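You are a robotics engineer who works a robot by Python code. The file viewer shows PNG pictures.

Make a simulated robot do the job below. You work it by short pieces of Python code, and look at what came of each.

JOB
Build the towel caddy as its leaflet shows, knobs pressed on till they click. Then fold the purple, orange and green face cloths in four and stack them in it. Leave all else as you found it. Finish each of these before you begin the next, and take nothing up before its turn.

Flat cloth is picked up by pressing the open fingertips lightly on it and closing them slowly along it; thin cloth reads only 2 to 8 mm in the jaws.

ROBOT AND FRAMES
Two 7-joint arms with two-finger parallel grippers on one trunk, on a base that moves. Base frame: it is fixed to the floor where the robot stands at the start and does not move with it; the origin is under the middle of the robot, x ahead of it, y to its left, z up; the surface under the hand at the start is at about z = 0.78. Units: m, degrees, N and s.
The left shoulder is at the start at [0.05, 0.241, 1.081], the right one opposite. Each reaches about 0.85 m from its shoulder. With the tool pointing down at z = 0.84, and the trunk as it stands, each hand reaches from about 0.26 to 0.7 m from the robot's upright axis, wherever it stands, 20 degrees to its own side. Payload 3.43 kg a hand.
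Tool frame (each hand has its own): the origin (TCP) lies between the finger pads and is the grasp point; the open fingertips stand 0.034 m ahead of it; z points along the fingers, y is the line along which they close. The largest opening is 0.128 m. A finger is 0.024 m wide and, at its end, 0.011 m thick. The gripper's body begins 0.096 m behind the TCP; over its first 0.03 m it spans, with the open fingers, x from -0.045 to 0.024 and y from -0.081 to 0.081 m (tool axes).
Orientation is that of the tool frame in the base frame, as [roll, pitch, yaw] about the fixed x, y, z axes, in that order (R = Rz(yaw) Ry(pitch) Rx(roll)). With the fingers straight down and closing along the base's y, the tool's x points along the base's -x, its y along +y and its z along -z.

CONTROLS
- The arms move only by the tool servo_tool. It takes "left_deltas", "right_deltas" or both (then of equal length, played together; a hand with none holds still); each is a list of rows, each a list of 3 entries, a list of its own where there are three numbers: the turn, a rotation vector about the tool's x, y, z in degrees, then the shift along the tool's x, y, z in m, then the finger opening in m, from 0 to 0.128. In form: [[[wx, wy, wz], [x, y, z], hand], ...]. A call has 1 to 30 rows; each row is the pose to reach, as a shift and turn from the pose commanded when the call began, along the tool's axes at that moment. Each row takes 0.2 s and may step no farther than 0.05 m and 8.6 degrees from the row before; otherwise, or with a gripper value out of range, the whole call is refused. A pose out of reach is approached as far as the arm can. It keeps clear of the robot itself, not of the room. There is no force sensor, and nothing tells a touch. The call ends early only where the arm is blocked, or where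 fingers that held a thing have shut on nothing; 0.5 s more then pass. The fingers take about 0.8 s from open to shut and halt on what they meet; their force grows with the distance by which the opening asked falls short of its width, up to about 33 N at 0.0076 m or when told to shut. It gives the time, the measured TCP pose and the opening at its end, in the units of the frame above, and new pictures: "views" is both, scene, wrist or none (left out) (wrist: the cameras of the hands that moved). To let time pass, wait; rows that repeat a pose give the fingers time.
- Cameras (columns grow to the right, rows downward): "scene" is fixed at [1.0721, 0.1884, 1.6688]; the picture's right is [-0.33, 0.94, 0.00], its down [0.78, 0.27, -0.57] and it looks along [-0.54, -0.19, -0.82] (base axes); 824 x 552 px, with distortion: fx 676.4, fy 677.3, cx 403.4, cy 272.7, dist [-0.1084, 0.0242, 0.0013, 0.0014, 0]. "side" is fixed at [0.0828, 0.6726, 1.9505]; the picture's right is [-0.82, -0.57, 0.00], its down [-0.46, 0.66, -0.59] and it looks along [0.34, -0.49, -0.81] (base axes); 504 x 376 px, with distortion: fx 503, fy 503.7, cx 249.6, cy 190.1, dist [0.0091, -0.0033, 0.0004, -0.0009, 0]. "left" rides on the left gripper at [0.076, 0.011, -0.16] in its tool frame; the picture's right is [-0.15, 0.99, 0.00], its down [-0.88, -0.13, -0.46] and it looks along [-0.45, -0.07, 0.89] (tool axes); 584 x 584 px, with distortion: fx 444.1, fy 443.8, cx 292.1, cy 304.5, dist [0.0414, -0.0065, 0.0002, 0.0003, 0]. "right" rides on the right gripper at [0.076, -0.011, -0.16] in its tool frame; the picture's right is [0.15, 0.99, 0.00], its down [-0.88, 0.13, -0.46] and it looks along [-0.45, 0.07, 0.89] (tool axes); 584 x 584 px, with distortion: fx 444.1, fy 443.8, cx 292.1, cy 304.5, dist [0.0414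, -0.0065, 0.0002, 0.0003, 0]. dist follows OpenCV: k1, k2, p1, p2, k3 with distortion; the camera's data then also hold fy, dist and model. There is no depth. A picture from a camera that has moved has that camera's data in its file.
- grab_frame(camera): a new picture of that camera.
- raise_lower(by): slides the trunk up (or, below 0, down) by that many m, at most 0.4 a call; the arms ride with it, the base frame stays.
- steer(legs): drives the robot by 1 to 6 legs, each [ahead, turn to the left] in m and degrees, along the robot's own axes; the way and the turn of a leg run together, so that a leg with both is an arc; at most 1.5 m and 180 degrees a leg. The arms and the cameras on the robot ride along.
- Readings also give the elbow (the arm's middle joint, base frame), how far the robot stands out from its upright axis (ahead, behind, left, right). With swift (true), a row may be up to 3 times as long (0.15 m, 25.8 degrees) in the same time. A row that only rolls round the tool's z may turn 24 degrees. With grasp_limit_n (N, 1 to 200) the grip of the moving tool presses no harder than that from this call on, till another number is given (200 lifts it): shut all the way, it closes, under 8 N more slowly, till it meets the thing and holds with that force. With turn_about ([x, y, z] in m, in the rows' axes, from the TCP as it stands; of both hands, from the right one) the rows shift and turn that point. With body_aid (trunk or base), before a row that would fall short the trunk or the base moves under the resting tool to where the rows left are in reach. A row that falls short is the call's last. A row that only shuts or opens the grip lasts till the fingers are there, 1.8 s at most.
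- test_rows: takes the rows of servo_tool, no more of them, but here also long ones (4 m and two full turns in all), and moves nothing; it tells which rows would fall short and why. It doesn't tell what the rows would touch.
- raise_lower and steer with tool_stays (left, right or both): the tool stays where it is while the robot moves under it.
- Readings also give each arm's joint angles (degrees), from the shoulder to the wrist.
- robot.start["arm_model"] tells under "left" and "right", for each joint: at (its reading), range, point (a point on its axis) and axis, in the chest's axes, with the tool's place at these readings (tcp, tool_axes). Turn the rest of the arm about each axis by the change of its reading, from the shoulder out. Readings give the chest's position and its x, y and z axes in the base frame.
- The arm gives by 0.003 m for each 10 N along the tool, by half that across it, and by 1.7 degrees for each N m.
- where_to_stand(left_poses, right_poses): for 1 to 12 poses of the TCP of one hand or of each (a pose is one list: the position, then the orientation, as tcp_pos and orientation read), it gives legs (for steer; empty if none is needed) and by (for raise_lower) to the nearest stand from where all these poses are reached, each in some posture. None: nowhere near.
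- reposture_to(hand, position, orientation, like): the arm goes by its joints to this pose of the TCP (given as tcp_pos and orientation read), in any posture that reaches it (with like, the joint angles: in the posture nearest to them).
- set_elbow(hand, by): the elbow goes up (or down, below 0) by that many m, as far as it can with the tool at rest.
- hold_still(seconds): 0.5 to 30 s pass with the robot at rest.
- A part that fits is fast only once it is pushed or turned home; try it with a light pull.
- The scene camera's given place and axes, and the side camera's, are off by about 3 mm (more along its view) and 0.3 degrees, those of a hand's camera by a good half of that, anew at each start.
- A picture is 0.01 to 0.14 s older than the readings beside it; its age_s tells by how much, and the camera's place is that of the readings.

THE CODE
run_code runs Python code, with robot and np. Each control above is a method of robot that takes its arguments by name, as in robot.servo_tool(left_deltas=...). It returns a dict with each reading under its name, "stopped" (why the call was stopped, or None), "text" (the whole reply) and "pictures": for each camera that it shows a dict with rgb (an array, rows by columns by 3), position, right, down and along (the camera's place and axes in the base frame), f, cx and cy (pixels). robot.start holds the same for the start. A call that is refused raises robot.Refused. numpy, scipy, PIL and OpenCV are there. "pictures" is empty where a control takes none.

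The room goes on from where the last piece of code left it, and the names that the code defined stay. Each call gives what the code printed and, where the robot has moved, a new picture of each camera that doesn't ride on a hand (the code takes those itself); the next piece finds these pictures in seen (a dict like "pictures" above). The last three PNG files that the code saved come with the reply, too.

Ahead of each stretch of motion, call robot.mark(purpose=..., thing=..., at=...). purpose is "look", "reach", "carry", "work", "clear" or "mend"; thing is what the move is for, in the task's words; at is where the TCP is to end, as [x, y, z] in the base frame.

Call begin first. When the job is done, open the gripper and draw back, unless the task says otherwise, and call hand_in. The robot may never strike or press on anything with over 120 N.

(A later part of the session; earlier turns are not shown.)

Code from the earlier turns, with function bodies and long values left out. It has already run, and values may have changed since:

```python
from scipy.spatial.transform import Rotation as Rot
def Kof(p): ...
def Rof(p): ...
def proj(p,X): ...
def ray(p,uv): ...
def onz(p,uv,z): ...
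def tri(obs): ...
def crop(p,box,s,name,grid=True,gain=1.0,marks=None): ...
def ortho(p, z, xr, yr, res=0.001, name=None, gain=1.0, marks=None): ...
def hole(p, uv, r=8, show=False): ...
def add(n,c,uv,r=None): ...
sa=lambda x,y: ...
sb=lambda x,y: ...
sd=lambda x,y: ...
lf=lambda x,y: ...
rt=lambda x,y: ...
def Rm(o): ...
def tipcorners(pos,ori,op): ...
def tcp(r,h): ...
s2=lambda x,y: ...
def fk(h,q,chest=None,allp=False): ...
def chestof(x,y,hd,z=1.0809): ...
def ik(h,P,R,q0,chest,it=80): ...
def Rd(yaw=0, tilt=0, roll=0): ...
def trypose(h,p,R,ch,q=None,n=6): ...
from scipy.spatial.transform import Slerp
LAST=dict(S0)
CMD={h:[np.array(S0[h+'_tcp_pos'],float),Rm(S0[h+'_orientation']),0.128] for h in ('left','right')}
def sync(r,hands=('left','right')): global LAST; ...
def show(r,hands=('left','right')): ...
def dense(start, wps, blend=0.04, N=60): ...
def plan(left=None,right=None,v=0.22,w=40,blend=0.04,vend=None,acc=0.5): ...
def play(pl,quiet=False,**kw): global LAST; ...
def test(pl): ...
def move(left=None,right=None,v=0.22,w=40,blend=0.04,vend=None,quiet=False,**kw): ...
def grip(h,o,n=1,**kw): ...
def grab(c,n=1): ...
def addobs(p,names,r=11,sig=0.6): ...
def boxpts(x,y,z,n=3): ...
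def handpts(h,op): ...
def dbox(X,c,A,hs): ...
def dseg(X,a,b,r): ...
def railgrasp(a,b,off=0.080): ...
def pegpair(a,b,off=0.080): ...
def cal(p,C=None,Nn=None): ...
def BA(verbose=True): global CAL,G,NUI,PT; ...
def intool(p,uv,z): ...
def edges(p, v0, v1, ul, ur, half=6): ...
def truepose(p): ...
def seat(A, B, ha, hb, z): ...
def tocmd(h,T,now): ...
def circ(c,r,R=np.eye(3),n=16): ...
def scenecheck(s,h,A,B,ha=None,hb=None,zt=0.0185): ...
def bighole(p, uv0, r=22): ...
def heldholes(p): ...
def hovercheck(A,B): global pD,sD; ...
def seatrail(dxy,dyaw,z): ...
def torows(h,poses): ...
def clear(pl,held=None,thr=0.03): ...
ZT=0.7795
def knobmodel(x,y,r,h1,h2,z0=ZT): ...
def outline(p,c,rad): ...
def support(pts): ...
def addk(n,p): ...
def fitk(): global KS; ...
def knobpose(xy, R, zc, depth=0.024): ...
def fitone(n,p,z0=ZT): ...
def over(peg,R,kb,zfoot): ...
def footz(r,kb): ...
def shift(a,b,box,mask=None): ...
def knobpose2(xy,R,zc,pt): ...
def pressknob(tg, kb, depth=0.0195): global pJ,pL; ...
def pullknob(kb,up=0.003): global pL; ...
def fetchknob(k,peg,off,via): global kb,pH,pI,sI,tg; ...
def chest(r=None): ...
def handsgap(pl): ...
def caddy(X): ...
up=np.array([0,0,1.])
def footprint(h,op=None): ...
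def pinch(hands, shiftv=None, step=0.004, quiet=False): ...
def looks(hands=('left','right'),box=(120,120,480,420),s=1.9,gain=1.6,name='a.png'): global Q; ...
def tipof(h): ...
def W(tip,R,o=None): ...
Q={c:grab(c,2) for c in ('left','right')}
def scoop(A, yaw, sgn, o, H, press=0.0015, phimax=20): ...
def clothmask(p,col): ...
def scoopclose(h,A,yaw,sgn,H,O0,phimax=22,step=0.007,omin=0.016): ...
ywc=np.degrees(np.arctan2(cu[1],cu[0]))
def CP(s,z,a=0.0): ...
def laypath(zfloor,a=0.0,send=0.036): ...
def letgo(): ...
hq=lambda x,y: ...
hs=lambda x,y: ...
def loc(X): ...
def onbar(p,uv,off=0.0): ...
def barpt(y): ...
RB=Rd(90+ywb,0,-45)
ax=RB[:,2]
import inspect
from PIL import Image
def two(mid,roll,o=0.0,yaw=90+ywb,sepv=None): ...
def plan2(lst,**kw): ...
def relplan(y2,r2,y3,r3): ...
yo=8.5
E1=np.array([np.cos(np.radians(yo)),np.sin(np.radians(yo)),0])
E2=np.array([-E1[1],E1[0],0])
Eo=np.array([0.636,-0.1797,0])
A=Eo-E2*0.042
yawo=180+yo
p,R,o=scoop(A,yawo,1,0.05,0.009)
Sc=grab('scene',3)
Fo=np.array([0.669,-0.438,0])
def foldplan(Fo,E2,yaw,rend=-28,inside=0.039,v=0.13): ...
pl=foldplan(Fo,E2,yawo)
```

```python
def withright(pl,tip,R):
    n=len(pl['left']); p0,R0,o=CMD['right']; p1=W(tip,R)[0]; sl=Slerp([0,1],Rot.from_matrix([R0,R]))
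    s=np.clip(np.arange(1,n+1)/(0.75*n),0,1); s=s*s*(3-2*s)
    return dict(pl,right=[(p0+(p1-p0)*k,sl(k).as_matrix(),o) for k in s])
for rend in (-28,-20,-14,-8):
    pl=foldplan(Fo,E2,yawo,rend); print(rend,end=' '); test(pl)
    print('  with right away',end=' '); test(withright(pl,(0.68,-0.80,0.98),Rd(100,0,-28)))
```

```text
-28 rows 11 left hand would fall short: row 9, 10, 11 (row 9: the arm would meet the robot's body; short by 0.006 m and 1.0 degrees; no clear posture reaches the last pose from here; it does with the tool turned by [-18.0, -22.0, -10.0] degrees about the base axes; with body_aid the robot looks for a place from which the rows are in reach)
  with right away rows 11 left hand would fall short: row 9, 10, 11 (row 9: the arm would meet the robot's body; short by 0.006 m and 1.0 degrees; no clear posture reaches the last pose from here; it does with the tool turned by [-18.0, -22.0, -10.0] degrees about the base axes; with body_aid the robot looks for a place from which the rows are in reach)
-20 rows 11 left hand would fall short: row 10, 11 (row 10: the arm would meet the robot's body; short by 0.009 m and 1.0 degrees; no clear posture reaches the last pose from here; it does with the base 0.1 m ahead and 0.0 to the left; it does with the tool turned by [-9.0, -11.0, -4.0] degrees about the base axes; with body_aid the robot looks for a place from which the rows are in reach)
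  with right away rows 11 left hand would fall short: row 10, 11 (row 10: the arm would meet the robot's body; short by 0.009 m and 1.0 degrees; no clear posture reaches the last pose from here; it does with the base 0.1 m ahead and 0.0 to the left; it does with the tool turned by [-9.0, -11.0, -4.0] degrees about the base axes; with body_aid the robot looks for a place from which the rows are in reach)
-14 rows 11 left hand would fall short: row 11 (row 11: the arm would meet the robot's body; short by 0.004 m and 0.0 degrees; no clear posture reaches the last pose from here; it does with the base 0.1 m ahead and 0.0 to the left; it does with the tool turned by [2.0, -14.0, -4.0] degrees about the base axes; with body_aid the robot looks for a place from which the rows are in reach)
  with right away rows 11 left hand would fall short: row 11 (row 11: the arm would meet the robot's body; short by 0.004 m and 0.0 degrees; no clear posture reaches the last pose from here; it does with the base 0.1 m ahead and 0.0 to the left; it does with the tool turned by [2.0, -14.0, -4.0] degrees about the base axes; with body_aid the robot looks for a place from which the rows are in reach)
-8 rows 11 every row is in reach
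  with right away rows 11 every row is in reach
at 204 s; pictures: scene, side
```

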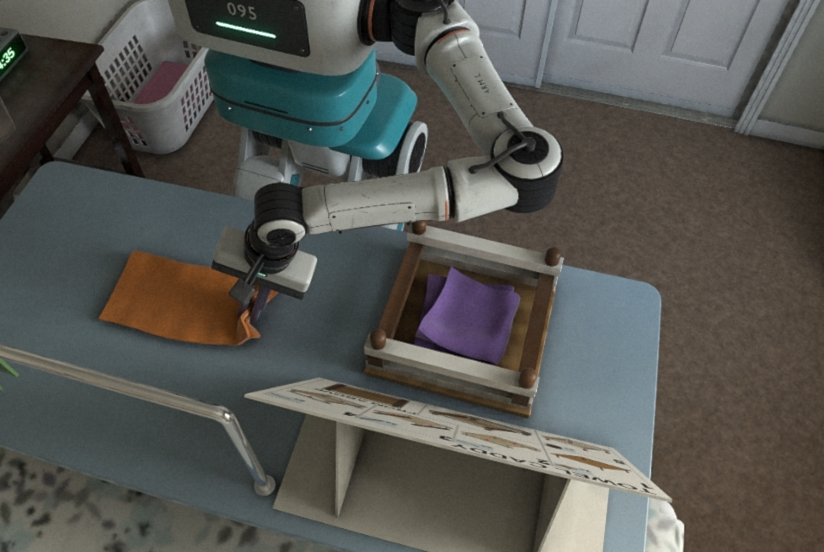

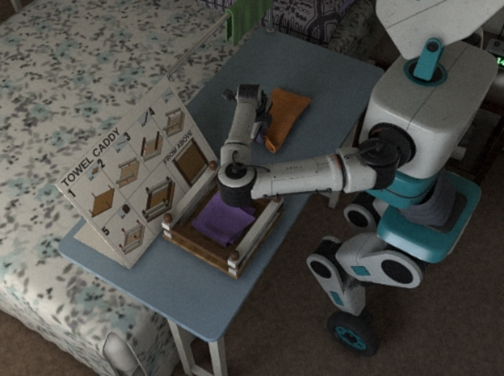

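```python
print(LAST['text'][:1800])
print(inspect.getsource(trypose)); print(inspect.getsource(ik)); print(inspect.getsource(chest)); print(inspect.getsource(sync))
for uv in ((60,161),(230,193),(400,229),(650,282)): print(onz(Sc,uv,ZT))
```

```text
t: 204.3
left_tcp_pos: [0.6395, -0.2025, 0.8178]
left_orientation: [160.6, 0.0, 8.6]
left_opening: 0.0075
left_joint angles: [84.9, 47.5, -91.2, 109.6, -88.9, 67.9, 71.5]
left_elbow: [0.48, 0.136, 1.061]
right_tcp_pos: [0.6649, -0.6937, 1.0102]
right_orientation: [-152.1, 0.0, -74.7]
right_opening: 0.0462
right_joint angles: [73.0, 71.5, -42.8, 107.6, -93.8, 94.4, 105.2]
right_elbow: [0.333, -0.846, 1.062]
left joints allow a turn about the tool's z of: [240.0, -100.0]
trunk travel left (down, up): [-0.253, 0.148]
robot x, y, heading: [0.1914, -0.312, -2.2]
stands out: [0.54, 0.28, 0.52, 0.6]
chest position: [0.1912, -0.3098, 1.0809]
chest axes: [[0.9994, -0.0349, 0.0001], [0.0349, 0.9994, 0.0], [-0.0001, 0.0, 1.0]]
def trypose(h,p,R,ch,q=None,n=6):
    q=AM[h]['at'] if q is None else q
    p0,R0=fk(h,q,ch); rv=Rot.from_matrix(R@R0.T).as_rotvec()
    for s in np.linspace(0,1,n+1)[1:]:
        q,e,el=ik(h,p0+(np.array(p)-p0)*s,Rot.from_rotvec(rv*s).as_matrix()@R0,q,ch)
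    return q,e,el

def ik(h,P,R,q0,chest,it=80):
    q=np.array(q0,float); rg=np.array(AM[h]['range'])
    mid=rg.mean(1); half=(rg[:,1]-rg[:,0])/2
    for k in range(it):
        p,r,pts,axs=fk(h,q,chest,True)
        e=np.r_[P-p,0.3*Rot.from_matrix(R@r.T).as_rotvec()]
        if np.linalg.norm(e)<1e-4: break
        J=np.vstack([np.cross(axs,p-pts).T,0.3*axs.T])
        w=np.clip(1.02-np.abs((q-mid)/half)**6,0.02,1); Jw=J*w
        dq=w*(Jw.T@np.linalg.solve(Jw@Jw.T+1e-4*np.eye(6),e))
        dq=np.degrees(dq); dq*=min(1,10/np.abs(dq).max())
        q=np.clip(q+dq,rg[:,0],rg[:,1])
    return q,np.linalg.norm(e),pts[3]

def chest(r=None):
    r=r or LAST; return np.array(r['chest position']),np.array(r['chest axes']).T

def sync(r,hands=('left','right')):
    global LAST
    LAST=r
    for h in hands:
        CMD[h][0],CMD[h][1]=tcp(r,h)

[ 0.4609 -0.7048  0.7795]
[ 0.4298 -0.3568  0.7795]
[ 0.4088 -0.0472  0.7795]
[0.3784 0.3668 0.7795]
at 204 s; pictures: none, as the robot has not moved
```

```python
def turned(p,R,a,c=np.array([0.1914,-0.312,0])):
    Rz=Rot.from_euler('z',-a,degrees=True).as_matrix(); return c+Rz@(np.array(p)-c),Rz@R
def testposes(h,ws,a):
    rows=torows(h,[turned(w[0],w[1],a)+(0.02,) for w in ws]); r=robot.test_rows(**{h+'_deltas':rows}); return r['text'][:260]
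t0=tipof('left'); a0=np.r_[t0[:2],ZT]; a1=np.r_[(Fo+E2*0.039)[:2],ZT]; d=a1-a0
for a in (-10,-14,-18):
    ws=[W(a0+d*f+up*z,Rd(yawo,0,r),0.0) for f,z,r in ((0.5,0.086,-4),(0.8,0.066,-18),(1,0.027,-28))]+[W(a1-E2*0.03+up*0.05,Rd(yawo,0,-22))]
    print(a,'fold',testposes('left',ws,a))
    ws=[W(CP(-0.17,1.0),Rd(180+ywc,0,20))]+laypath(0.815)+[W(CP(0.016,0.93),Rd(180+ywc,0,0))]
    print(a,'caddy',testposes('left',ws,a))
    print(a,'greenL',testposes('left',[W((0.72,-0.3,1.05),Rd(140,0,-20)),W(barpt(-0.43)-ax*0.05,RB),W(barpt(-0.43)+ax*0.005,RB)],a))
    print(a,'greenR',testposes('right',[W(barpt(-0.622)-ax*0.05,RB),W(barpt(-0.622)+ax*0.005,RB)],a))
```

```text
-10 fold left hand would fall short: row 4 (row 4: the arm would meet the robot's body; short by 0.034 m and 5.0 degrees; no clear posture reaches the last pose from here; it does with the base 0.1 m ahead and 0.0 to the left; it does with the tool turned by [4.0, -13.
-10 caddy every row is in reach
-10 greenL every row is in reach
-10 greenR every row is in reach
-14 fold every row is in reach
-14 caddy every row is in reach
-14 greenL every row is in reach
-14 greenR every row is in reach
-18 fold every row is in reach
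-18 caddy every row is in reach
-18 greenL every row is in reach
-18 greenR every row is in reach
at 204 s; pictures: scene, side
```

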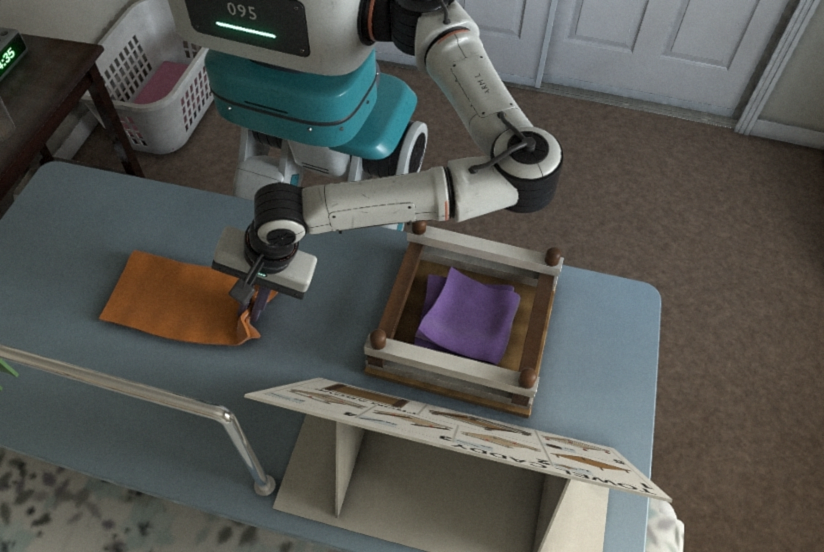

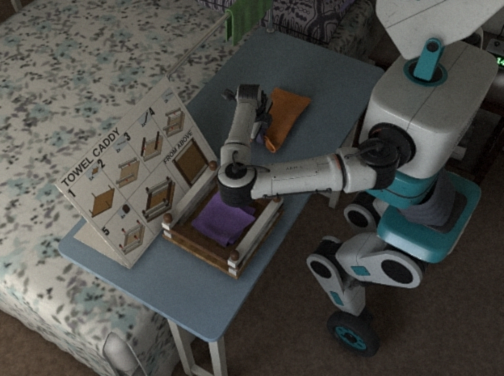

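```python
Sd=grab('side',3); Sc=grab('scene',3)
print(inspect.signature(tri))
for z in (0.55,0.65,0.75): print(z,'dark corner',onz(Sc,(103,47),z),'clock',onz(Sc,(8,62),z),onz(Sd,(499,58),z))
print('basket',onz(Sc,(165,152),0.0),onz(Sc,(210,100),0.0))
print('wheel FL',onz(Sd,(352,328),0.09),'wheel FR',onz(Sd,(365,213),0.09))
crop(Sd,(290,0,504,376),2.8,'a.png',gain=2.2)
crop(Sc,(0,0,440,260),2.6,'b.png',gain=1.8)
```

```text
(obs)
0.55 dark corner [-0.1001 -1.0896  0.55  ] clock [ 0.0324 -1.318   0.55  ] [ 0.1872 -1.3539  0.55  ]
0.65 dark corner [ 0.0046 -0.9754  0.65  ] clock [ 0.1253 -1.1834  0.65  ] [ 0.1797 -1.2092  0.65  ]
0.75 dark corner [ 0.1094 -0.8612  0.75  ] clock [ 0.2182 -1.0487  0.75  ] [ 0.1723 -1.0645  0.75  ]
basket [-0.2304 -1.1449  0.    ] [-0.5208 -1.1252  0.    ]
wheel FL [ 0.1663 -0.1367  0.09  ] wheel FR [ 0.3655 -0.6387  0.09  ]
at 204 s; pictures: a.png, b.png
```

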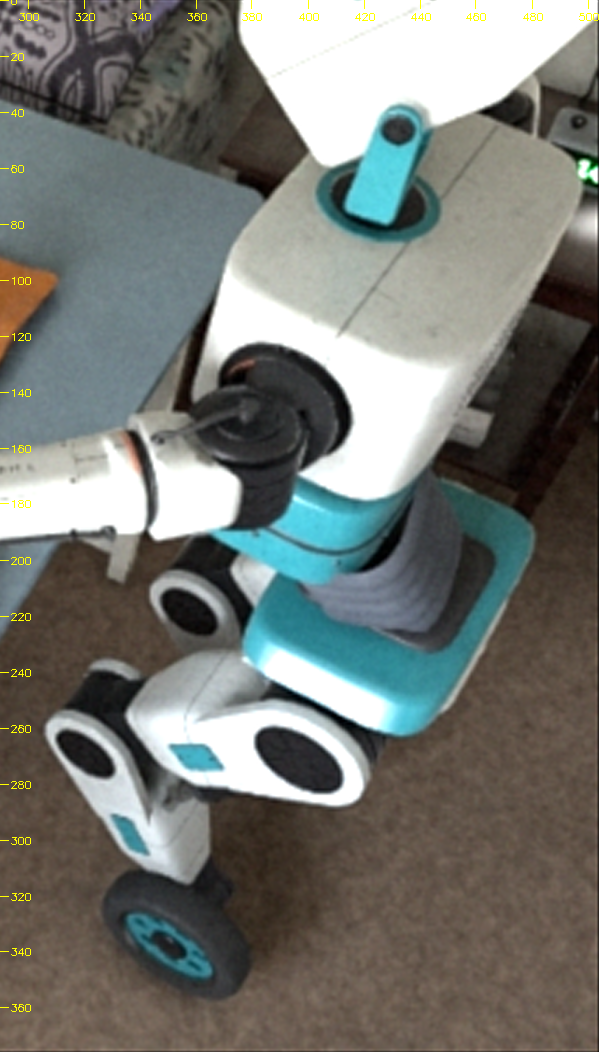

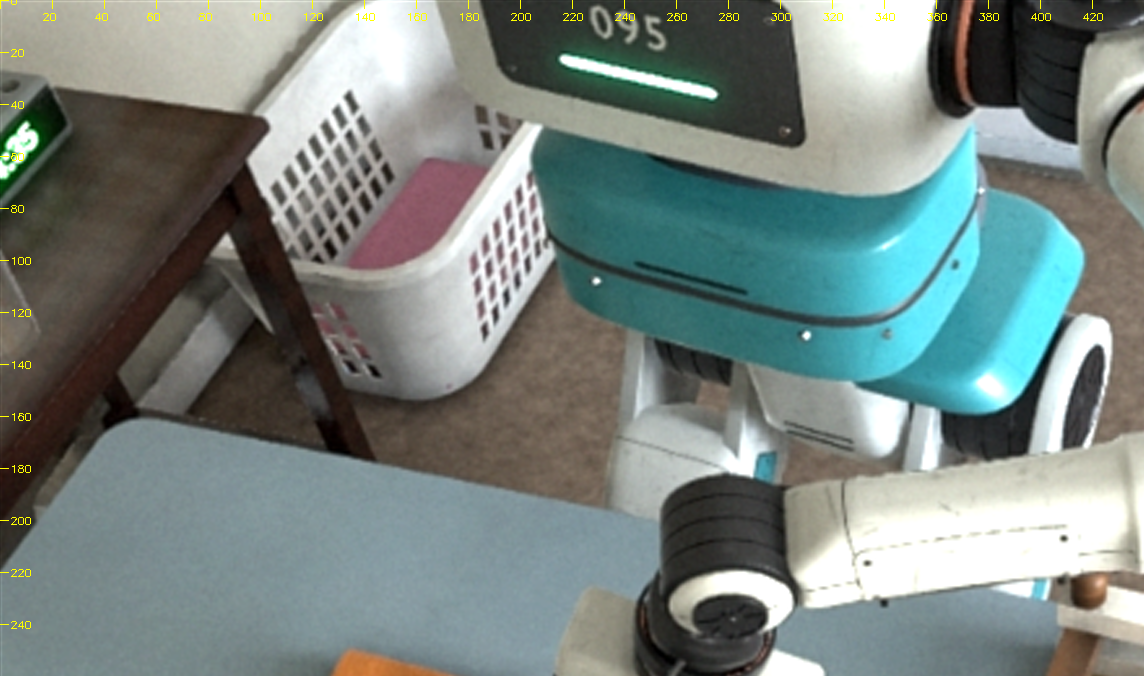

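```python
robot.mark(purpose='work',thing='orange face cloth (second fold)',at=[float(v) for v in W(a1+up*0.027,Rd(yawo,0,-28))[0]])
move(left=[W(a0+d*f+up*z,Rd(yawo,0,r),0.0) for f,z,r in ((0.05,0.028,17),(0.2,0.062,8),(0.5,0.086,-4))],v=0.13,blend=0.02)
r=robot.steer(legs=[[0,-16]],tool_stays='both'); print(r['text']); sync(r)
looks(hands=('left',),box=(0,0,584,584),s=1.5,gain=1.5)
```

```text
rows 6 t 206.1 stopped None
  left [ 0.6522 -0.3087  0.8998] [-176.3, 0.0, 8.7] op 0.0072 err mm [-0.3  0.3  0.4] deg [-0.3  -0.04  0.2 ] q [99.1, 11.3, -92.1, 83.9, -81.6, 94.3, 83.2] el [0.555, -0.04, 1.129]
t: 209.3
left_tcp_pos: [0.6532, -0.3108, 0.8997]
left_orientation: [-176.1, 0.3, 8.1]
left_opening: 0.0072
left_joint angles: [101.1, 34.2, -94.1, 101.7, -80.0, 94.2, 93.6]
left_elbow: [0.613, -0.029, 1.131]
right_tcp_pos: [0.6642, -0.6954, 1.0098]
right_orientation: [-152.2, -0.1, -75.3]
right_opening: 0.0462
right_joint angles: [81.6, 43.6, -51.6, 92.6, -101.4, 95.4, 100.3]
right_elbow: [0.323, -0.82, 1.058]
trunk travel left (down, up): [-0.252, 0.149]
robot x, y, heading: [0.1939, -0.3115, -18.3]
stands out: [0.62, 0.28, 0.46, 0.52]
chest position: [0.1913, -0.3098, 1.0806]
chest axes: [[0.9497, -0.313, -0.0001], [0.313, 0.9497, -0.0001], [0.0001, 0.0001, 1.0]]
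at 209 s; pictures: scene, side, a.png
```

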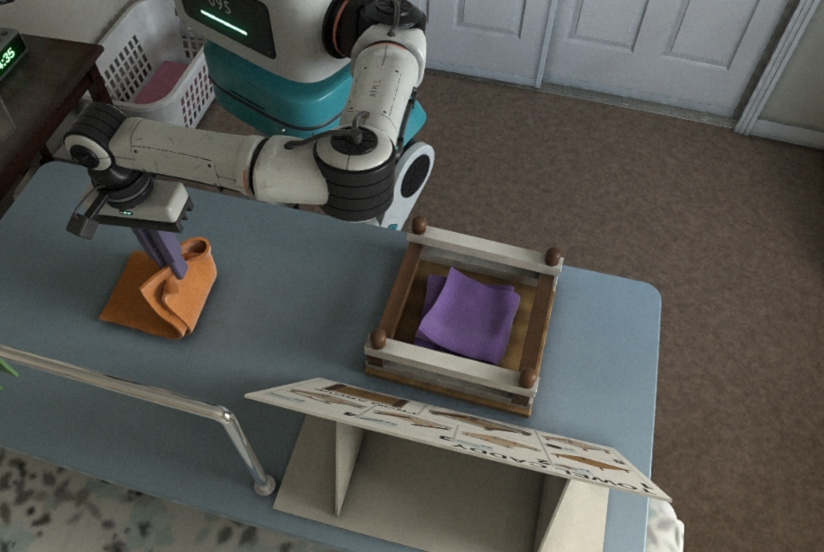

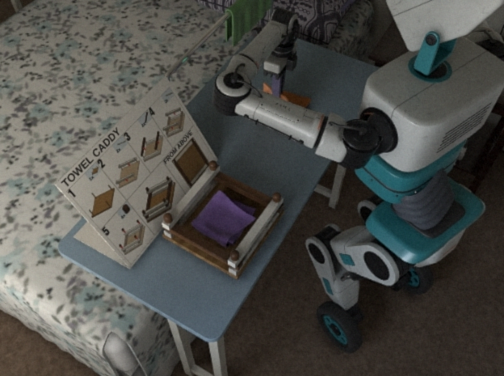

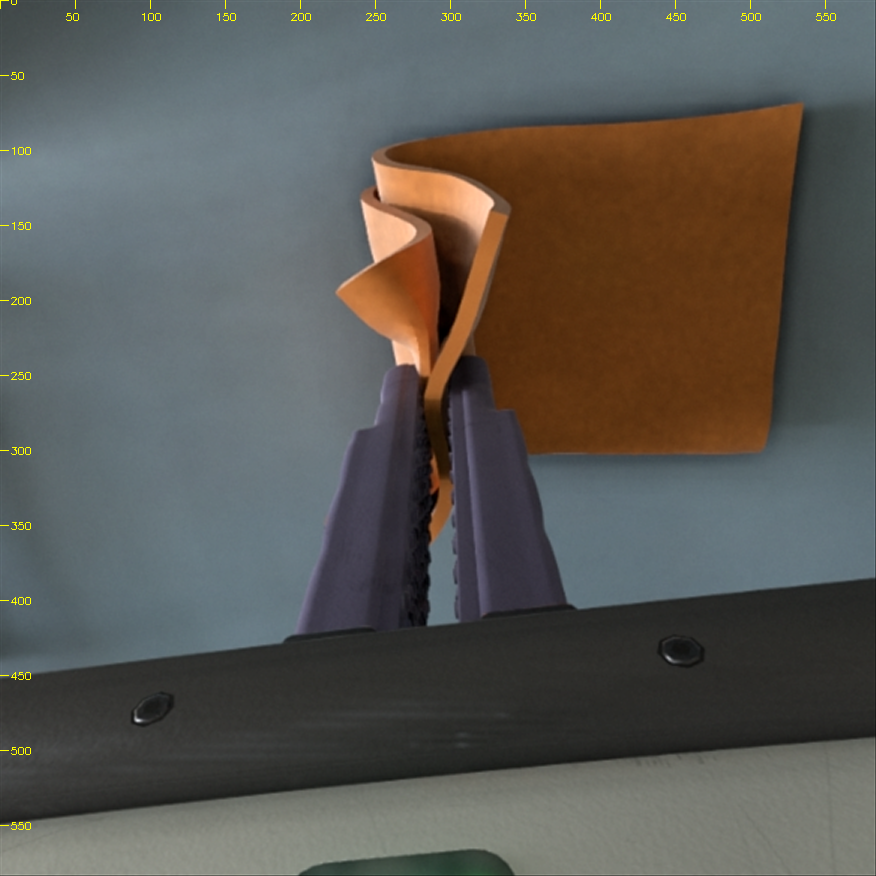

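```python
q=Q['left']; c1=onz(q,(535,68),ZT+0.009)[0] if onz(q,(535,68),ZT+0.009).ndim>1 else onz(q,(535,68),ZT+0.009); c2=np.ravel(onz(q,(510,302),ZT+0.012))
print(c1,c2,(c1+c2)/2,Fo)
pl=plan(left=[W(a0+d*0.8+up*0.066,Rd(yawo,0,-19),0.0),W(a1+up*0.027,Rd(yawo,0,-30),0.0)],v=0.11,blend=0.02); r=test(pl); clear(pl); handsgap(pl)
if 'every' in r['text']:
    play(pl); looks(hands=('left',),box=(100,40,500,440),s=2.1,gain=1.6)
    Sc=grab('scene',3); crop(Sc,(60,210,240,360),5.5,'b.png',gain=1.4)
```

```text
[ 0.7297 -0.429   0.7885] [ 0.5965 -0.4457  0.7915] [ 0.6631 -0.4373  0.79  ] [ 0.669 -0.438  0.   ]
rows 7 every row is in reach
left clearances {('fing', 'table'): (0.02, 6)}
gap between hands (0.073, 6)
rows 7 t 211.1 stopped None
  left [ 0.6653 -0.4158  0.8359] [-149.5, 0.2, 8.3] op 0.0072 err mm [-0.4  0.4 -0. ] deg [ 0.47  0.27 -0.2 ] q [93.9, -9.5, -108.9, 47.8, -78.2, 108.5, 81.2] el [0.58, -0.257, 1.094]
at 211 s; pictures: scene, side, a.png, b.png
```

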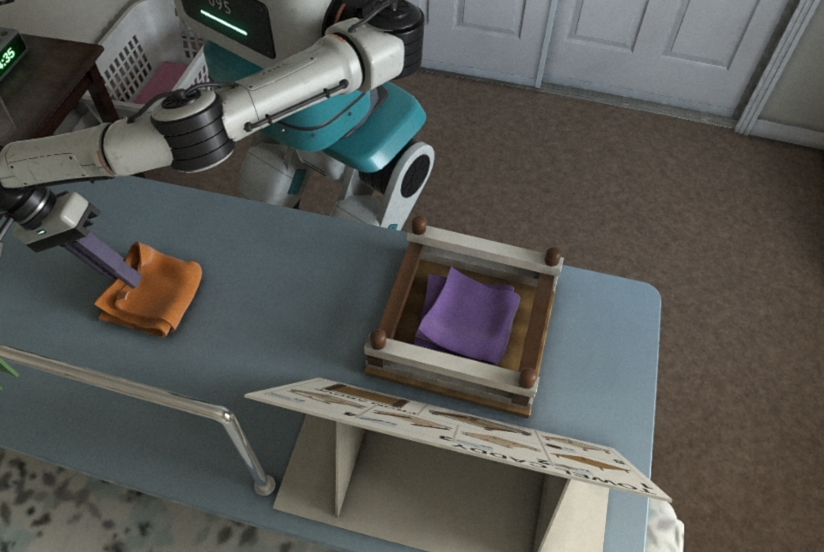

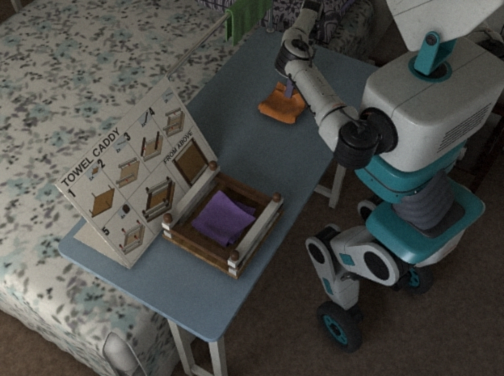

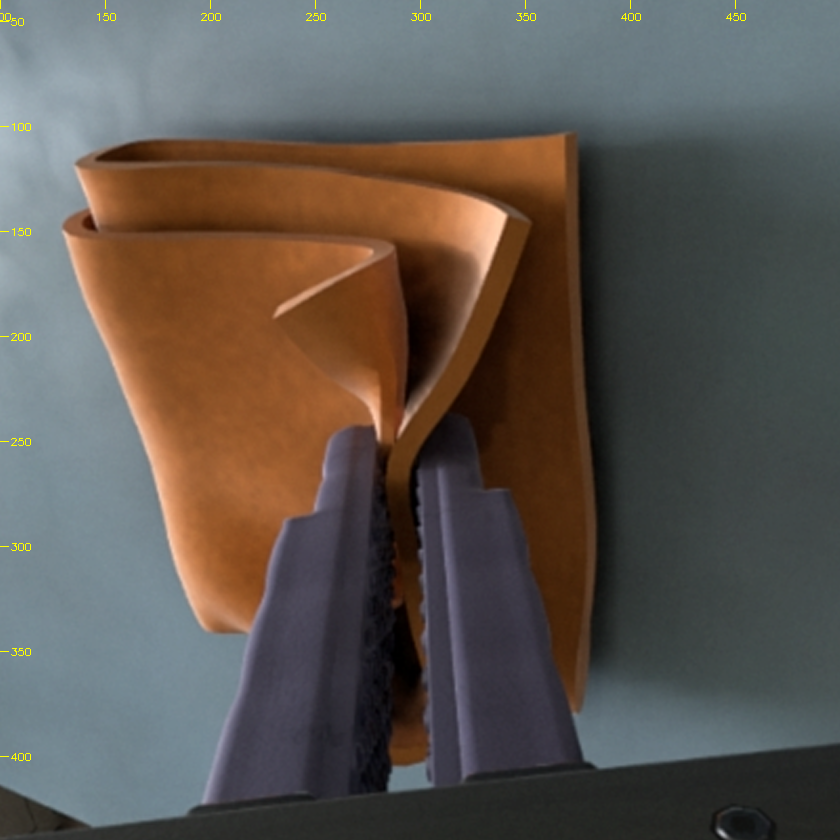

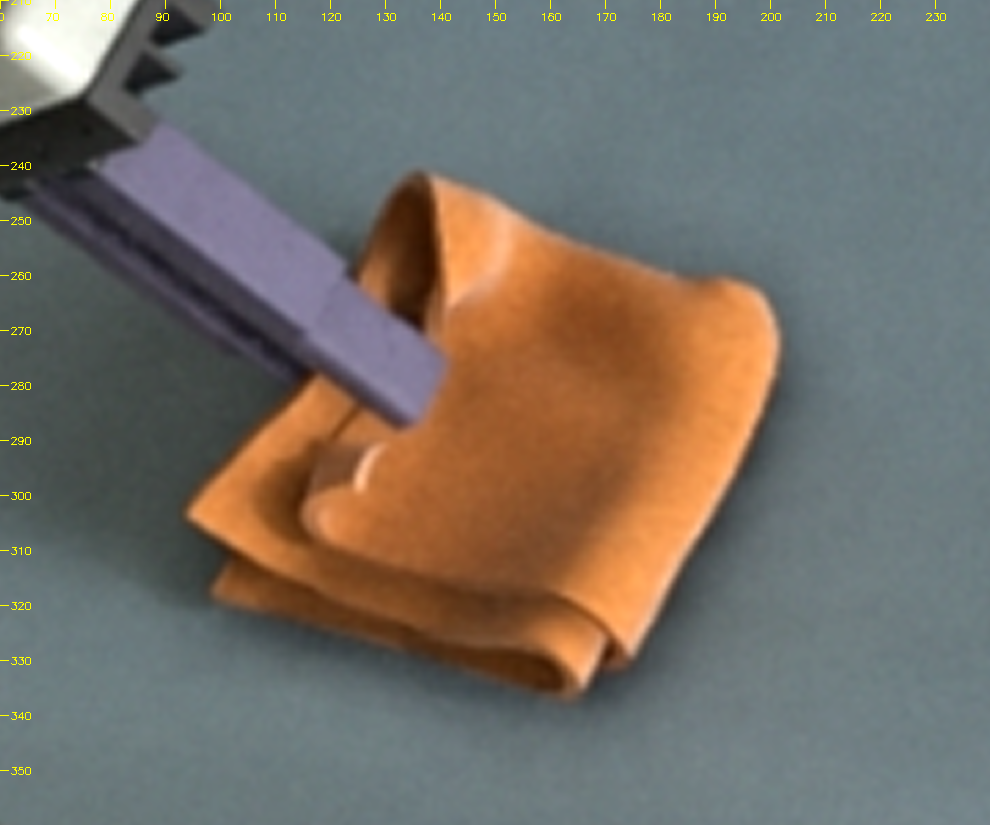

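```python
q=Q['left']
for n,a,b in (('inner corner',(346,143),(94.5,303)),('outer corner',(231,190),(128,291)),('outer bend',(285,157),(115,304)),('base corner',(371,104),(99,318)),('fold inner',(136,118),(166,336)),('fold outer',(130,150),(175,330))):
    P=tri([(q,a),(Sc,b)]); P0=P[0] if isinstance(P,tuple) else P
    print(n,P,'s,a rel Fo',round((P0-Fo)@E2,4),round((P0-Fo)@E1,4))
print(tipof('left'))
```

```text
inner corner (array([ 0.7214, -0.4297,  0.818 ]), [0.0007, 0.0007]) s,a rel Fo 0.0005 0.053
outer corner (array([ 0.6959, -0.3834,  0.8284]), [0.0048, 0.0048]) s,a rel Fo 0.0501 0.0347
outer bend (array([ 0.7116, -0.4013,  0.8131]), [0.0006, 0.0006]) s,a rel Fo 0.03 0.0475
base corner (array([ 0.7305, -0.4273,  0.79  ]), [0.0012, 0.0012]) s,a rel Fo 0.0015 0.0624
fold inner (array([ 0.7224, -0.3066,  0.7975]), [0.0042, 0.0042]) s,a rel Fo 0.1221 0.0722
fold outer (array([ 0.7077, -0.2988,  0.7983]), [0.0054, 0.0054]) s,a rel Fo 0.132 0.0588
[ 0.6632 -0.3994  0.8065]
at 211 s; pictures: none, as the robot has not moved
```

```python
t0=tipof('left')
wp=[W(t0-E2*0.012+up*0.002,Rd(yawo,0,-26),0.034),W(t0-E2*0.055+up*0.006,Rd(yawo,0,-15),0.036),W(t0-E2*0.05+up*0.055,Rd(yawo,0,-8),0.04),W(t0+E2*0.06+up*0.06,Rd(yawo,0,12),0.047)]
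robot.mark(purpose='clear',thing='orange face cloth',at=[float(v) for v in wp[-1][0]])
pl=plan(left=wp,v=[0.05,0.07,0.12,0.16],blend=0.015); pl['left']=[(p,R,max(o,0.028)) for p,R,o in pl['left']]
r=test(pl); clear(pl); handsgap(pl)
if 'every' in r['text']:
    grip('left',0.028,1,quiet=True); play(pl); looks(hands=('left',),box=(100,40,584,440),s=2.0,gain=1.6)
    Sc=grab('scene',3); crop(Sc,(60,210,240,360),5.5,'b.png',gain=1.4)
```

```text
rows 10 every row is in reach
left clearances {('fing', 'table'): (0.014, 0)}
gap between hands (0.062, 2)
rows 10 t 214.4 stopped None
  left [ 0.653  -0.3335  0.8997] [167.9, -0.2, 8.6] op 0.0462 err mm [-0.3 -0.4 -0.1] deg [-0.07 -0.21  0.1 ] q [101.1, 42.3, -94.2, 109.8, -82.2, 78.2, 94.1] el [0.601, 0.013, 1.126]
at 214 s; pictures: scene, side, a.png, b.png
```

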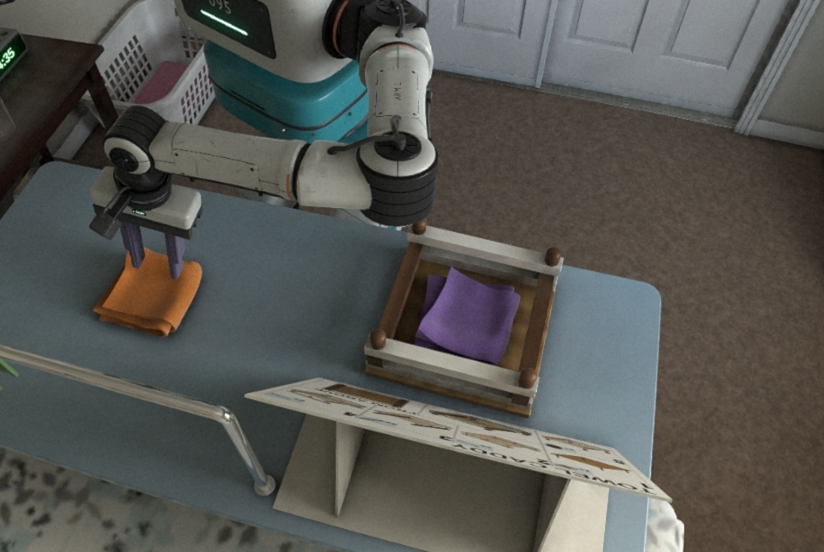

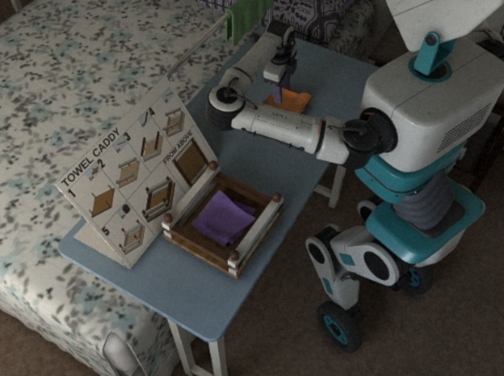

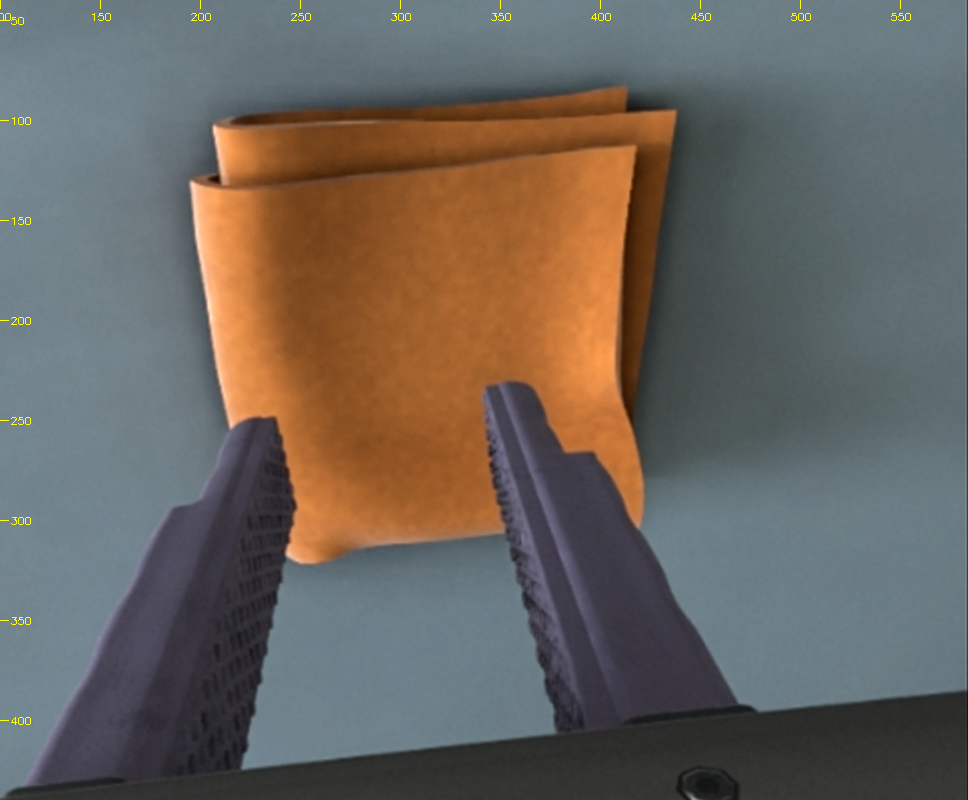

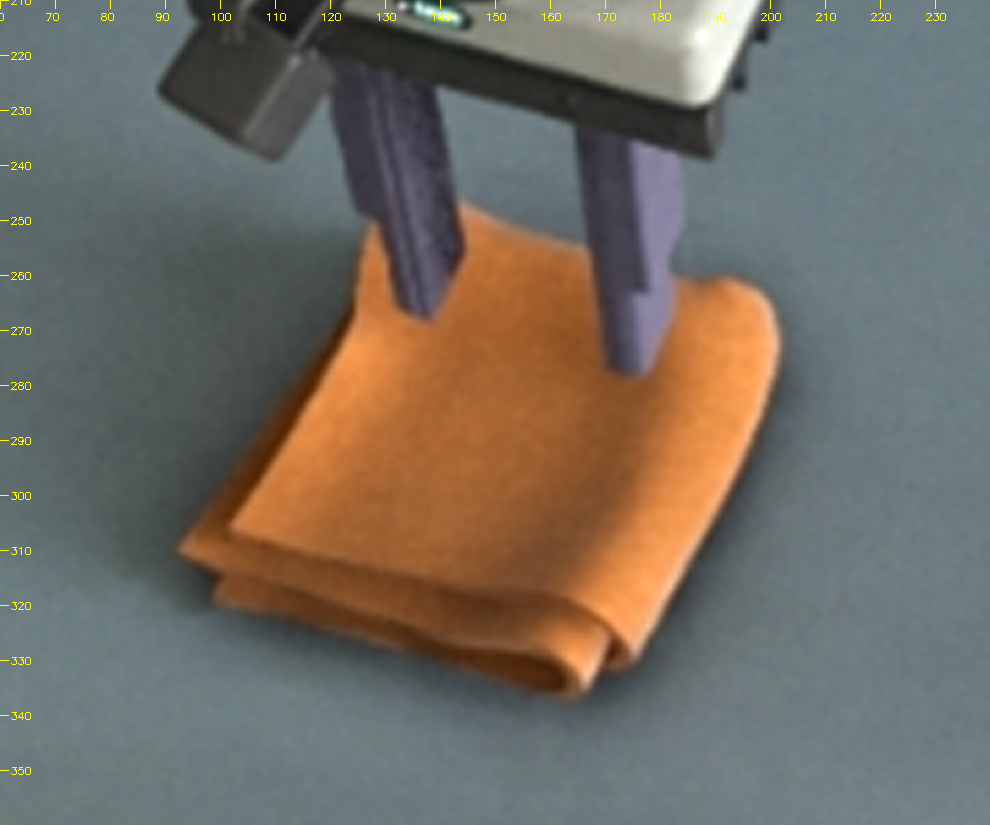

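```python
q=Q['left']
for uv in ((195,131),(202,190),(213,250),(243,318)): print(uv,onz(q,uv,ZT+0.012))
for n,a,b in (('top corner',(417,113),(102,306.5)),('2nd corner',(437,95),(92.5,310)),('base corner',(412,84),(99,318.5))):
    print(n,tri([(q,a),(Sc,b)]))
ortho(q,ZT+0.012,(0.55,0.76),(-0.48,-0.26),0.0003,'o.png',gain=1.5)
Sd=grab('side',3)
a=ortho(Sc,0.815,(0.43,0.68),(-0.02,0.23),0.0004,'o2.png',gain=1.6); b=ortho(Sd,0.815,(0.43,0.68),(-0.02,0.23),0.0004,'o2.png',gain=2)
Image.fromarray(np.hstack([a,b])).save('o2.png')
```

```text
(195, 131) [ 0.7064 -0.303   0.7915]
(202, 190) [ 0.6748 -0.3039  0.7915]
(213, 250) [ 0.6383 -0.3073  0.7915]
(243, 318) [ 0.5896 -0.3234  0.7915]
top corner (array([ 0.7143, -0.4308,  0.7954]), [0.0001, 0.0001])
2nd corner (array([ 0.7236, -0.4438,  0.7922]), [0.0003, 0.0003])
base corner (array([ 0.7295, -0.4319,  0.7826]), [0.0002, 0.0002])
at 214 s; pictures: o.png, o2.png
```

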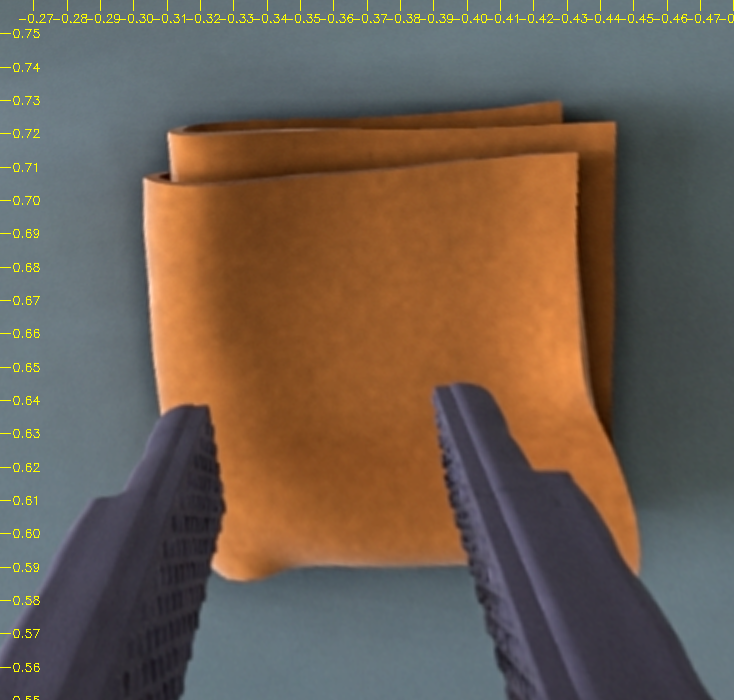

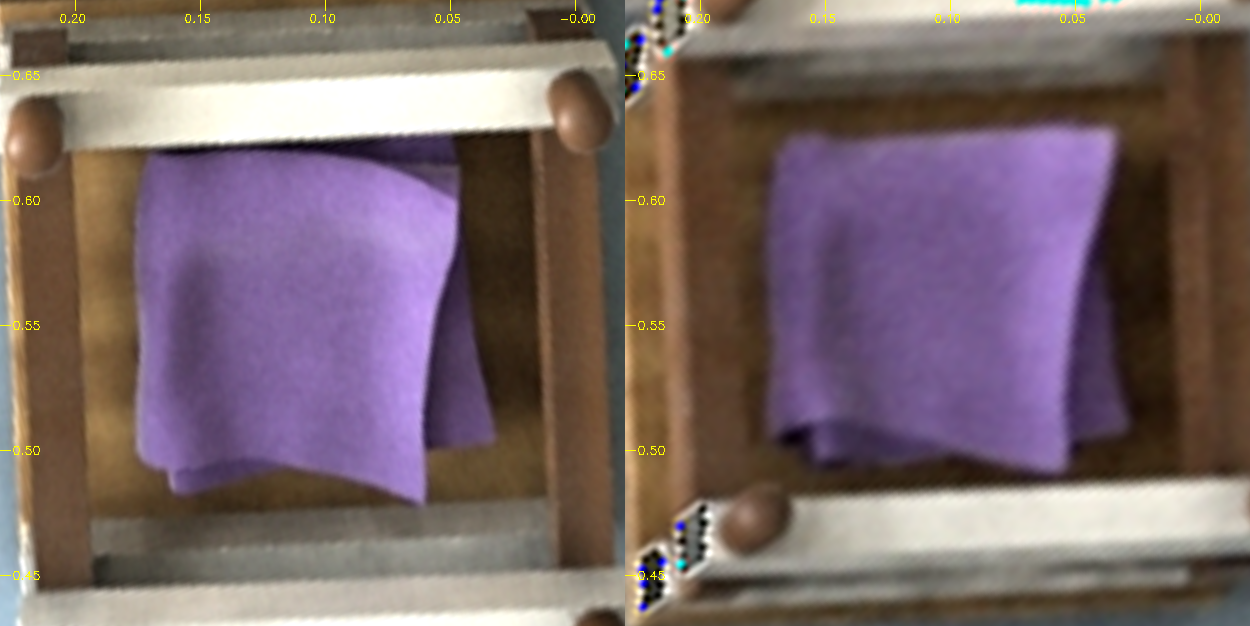

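```python
yp=5.0; E1=np.array([np.cos(np.radians(yp)),np.sin(np.radians(yp)),0]); E2=np.array([-E1[1],E1[0],0])
Sp=np.array([0.655,-0.3057,0]); A=Sp-E2*0.035; yawp=180+yp
p,R,o=scoop(A,yawp,1,0.047,0.016,press=0.001,phimax=22)
pl=plan(left=[(p-R[:,2]*0.03,R,o),(p,R,o)],v=[0.12,0.06],blend=0.012); r=test(pl); clear(pl)
robot.mark(purpose='reach',thing='orange face cloth (folded)',at=[float(v) for v in p])
play(pl)
looks(hands=('left',),box=(120,60,520,440),s=2.2,gain=1.5)
```

```text
rows 6 every row is in reach
left clearances {('fing', 'table'): (-0.002, 5)}
rows 6 t 216.0 stopped None
  left [ 0.6547 -0.3084  0.8224] [164.2, 0.1, 5.0] op 0.0462 err mm [-0.6  0.4  1.7] deg [ 0.2   0.12 -0.  ] q [92.2, 49.6, -98.8, 113.5, -90.5, 67.1, 86.9] el [0.589, 0.048, 1.087]
at 216 s; pictures: scene, side, a.png
```

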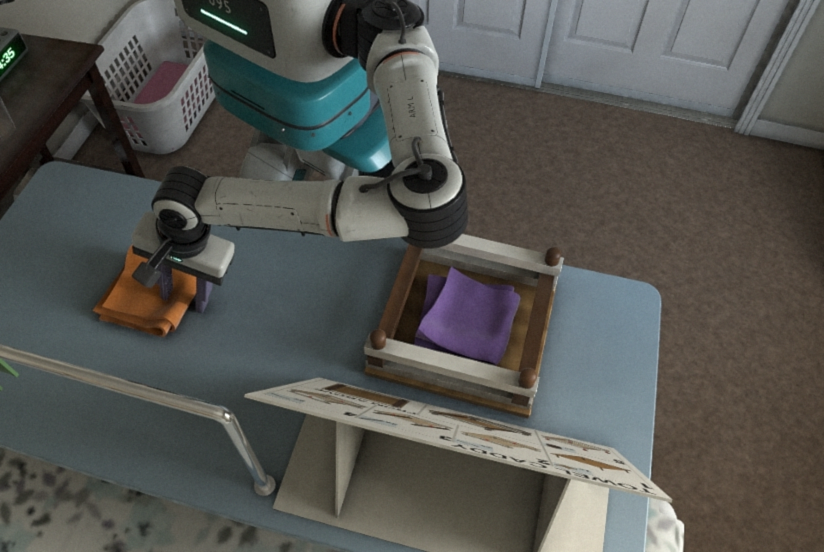

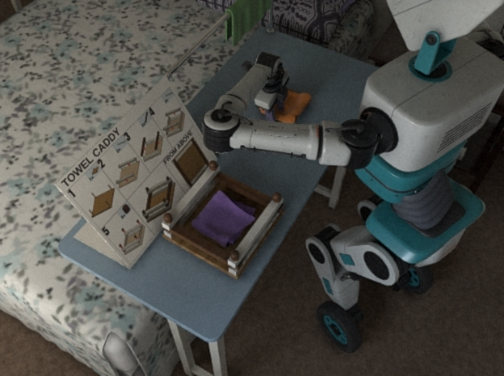

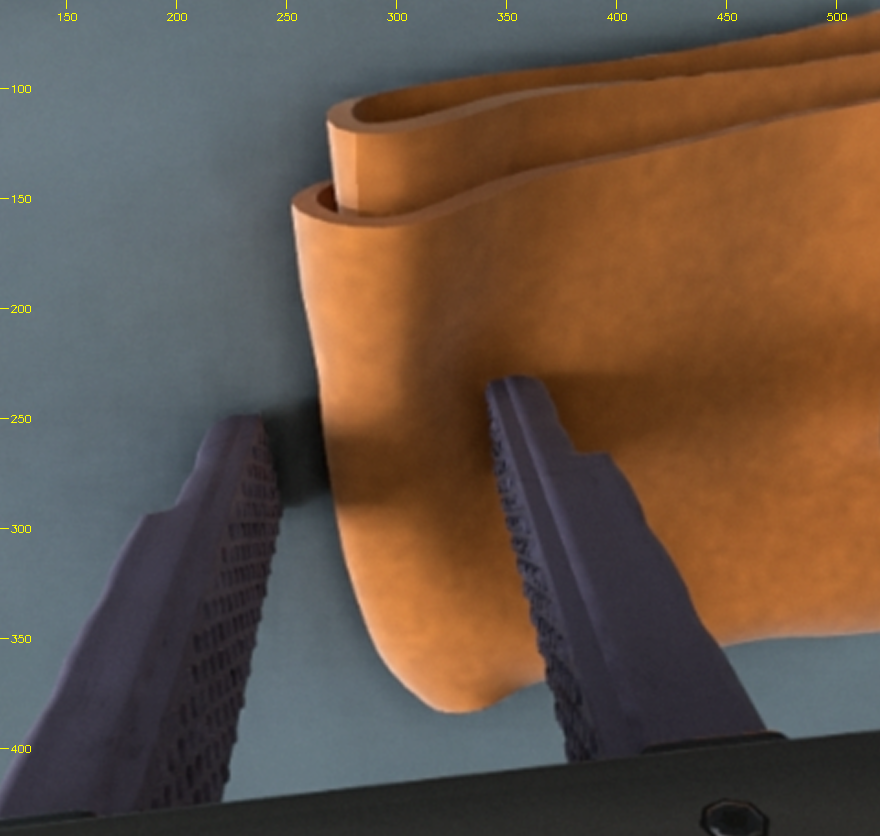

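```python
scoopclose('left',A,yawp,1,0.016,0.047)
print(tipof('left'))
looks(hands=('left',),box=(120,60,520,440),s=2.2,gain=1.5)
Sc=grab('scene',3); crop(Sc,(70,220,250,360),5.5,'b.png',gain=1.4)
```

```text
rows 7 t 218.1 stopped None
  left [ 0.6558 -0.3206  0.8239] [157.7, -0.1, 4.9] op 0.0102 err mm [-0.5  0.   1.9] deg [-0.29 -0.13 -0.1 ] q [89.9, 52.1, -97.4, 114.8, -91.6, 61.0, 85.5] el [0.583, 0.06, 1.078]
[ 0.6574 -0.3333  0.7905]
at 218 s; pictures: scene, side, a.png, b.png
```

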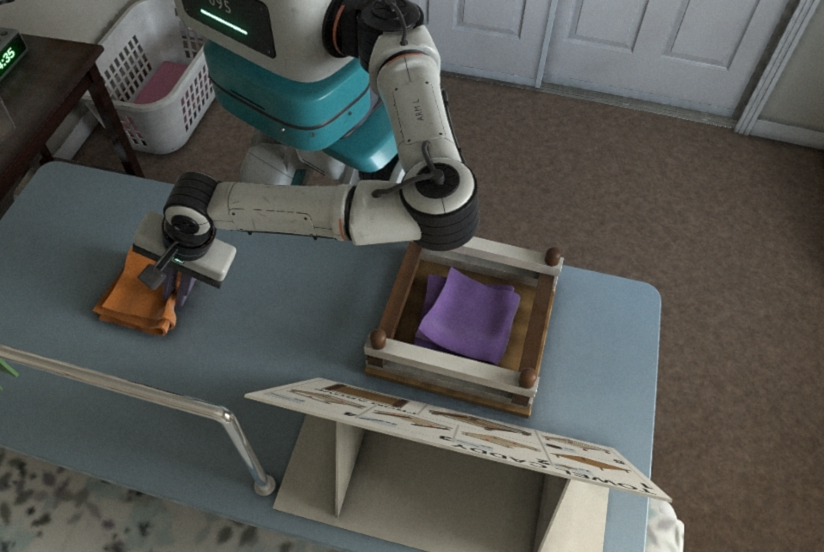

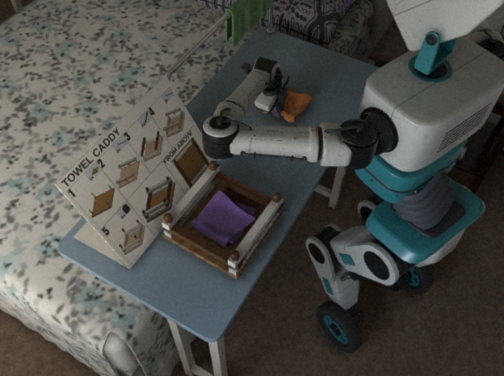

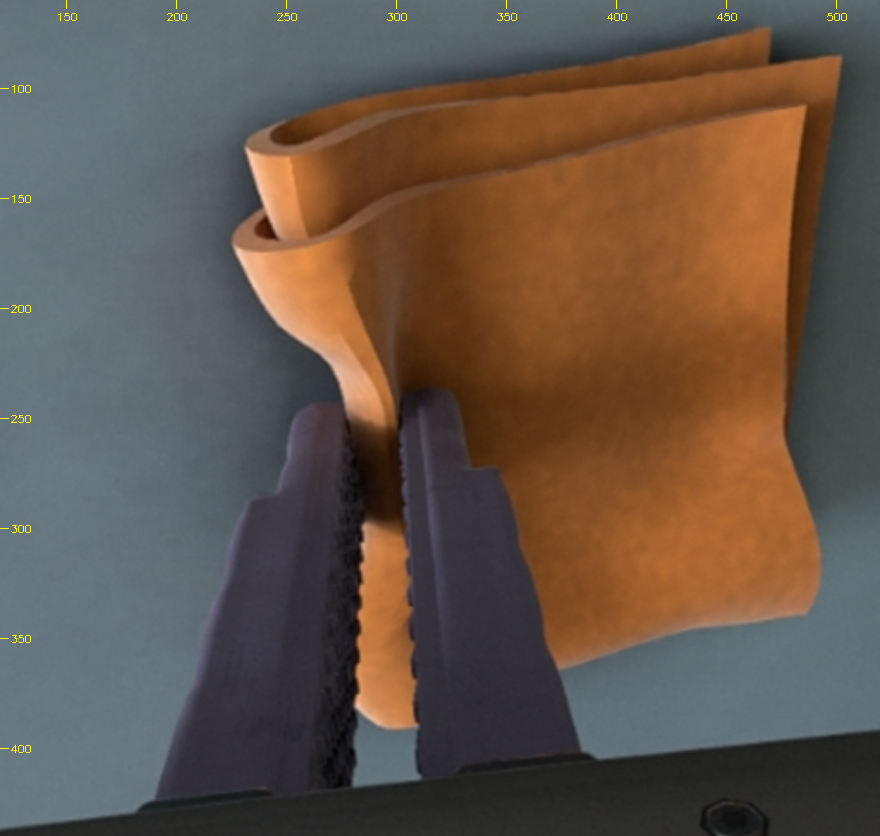

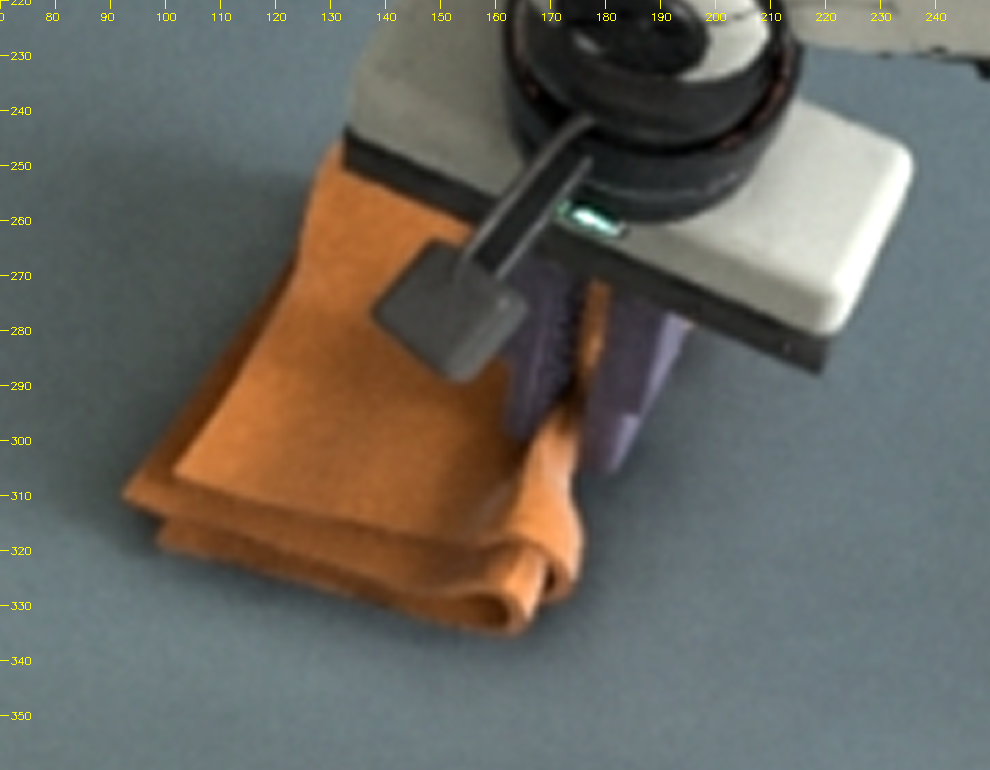

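```python
t0=tipof('left'); aoff=-0.002
wp=[W(t0+up*0.06+E2*0.015,Rd(yawp,0,22),0.0),W((0.605,-0.21,0.94),Rd(184,0,22),0.0),W(CP(-0.16,0.958,aoff),Rd(180+ywc,0,22),0.0)]
pl=plan(left=wp,v=[0.12,0.17,0.17],blend=0.04); r=test(pl); clear(pl)
robot.mark(purpose='carry',thing='orange face cloth (folded)',at=[float(v) for v in laypath(0.815,aoff)[-1][0]])
if 'every' in r['text']:
    play(pl)
    looks(hands=('left',),box=(0,0,584,440),s=1.7,gain=1.5)
    Sc=grab('scene',3); crop(Sc,(260,190,480,380),4.5,'b.png',gain=1.4)
    test(plan(left=laypath(0.815,aoff)[1:],v=[0.1,0.08,0.07,0.06],blend=0.03))
```

```text
rows 13 every row is in reach
left clearances {('fing', 'table'): (0.011, 0)}
rows 13 t 221.2 stopped None
  left [ 0.5579 -0.0435  0.9901] [158.2, -0.1, 3.2] op 0.0093 err mm [-0.1  0.1  0.6] deg [ 0.21 -0.09  0.22] q [114.1, 105.4, -81.0, 127.7, -59.3, 102.3, 52.7] el [0.353, 0.211, 1.058]
rows 15 every row is in reach
at 223 s; pictures: scene, side, a.png, b.png
```

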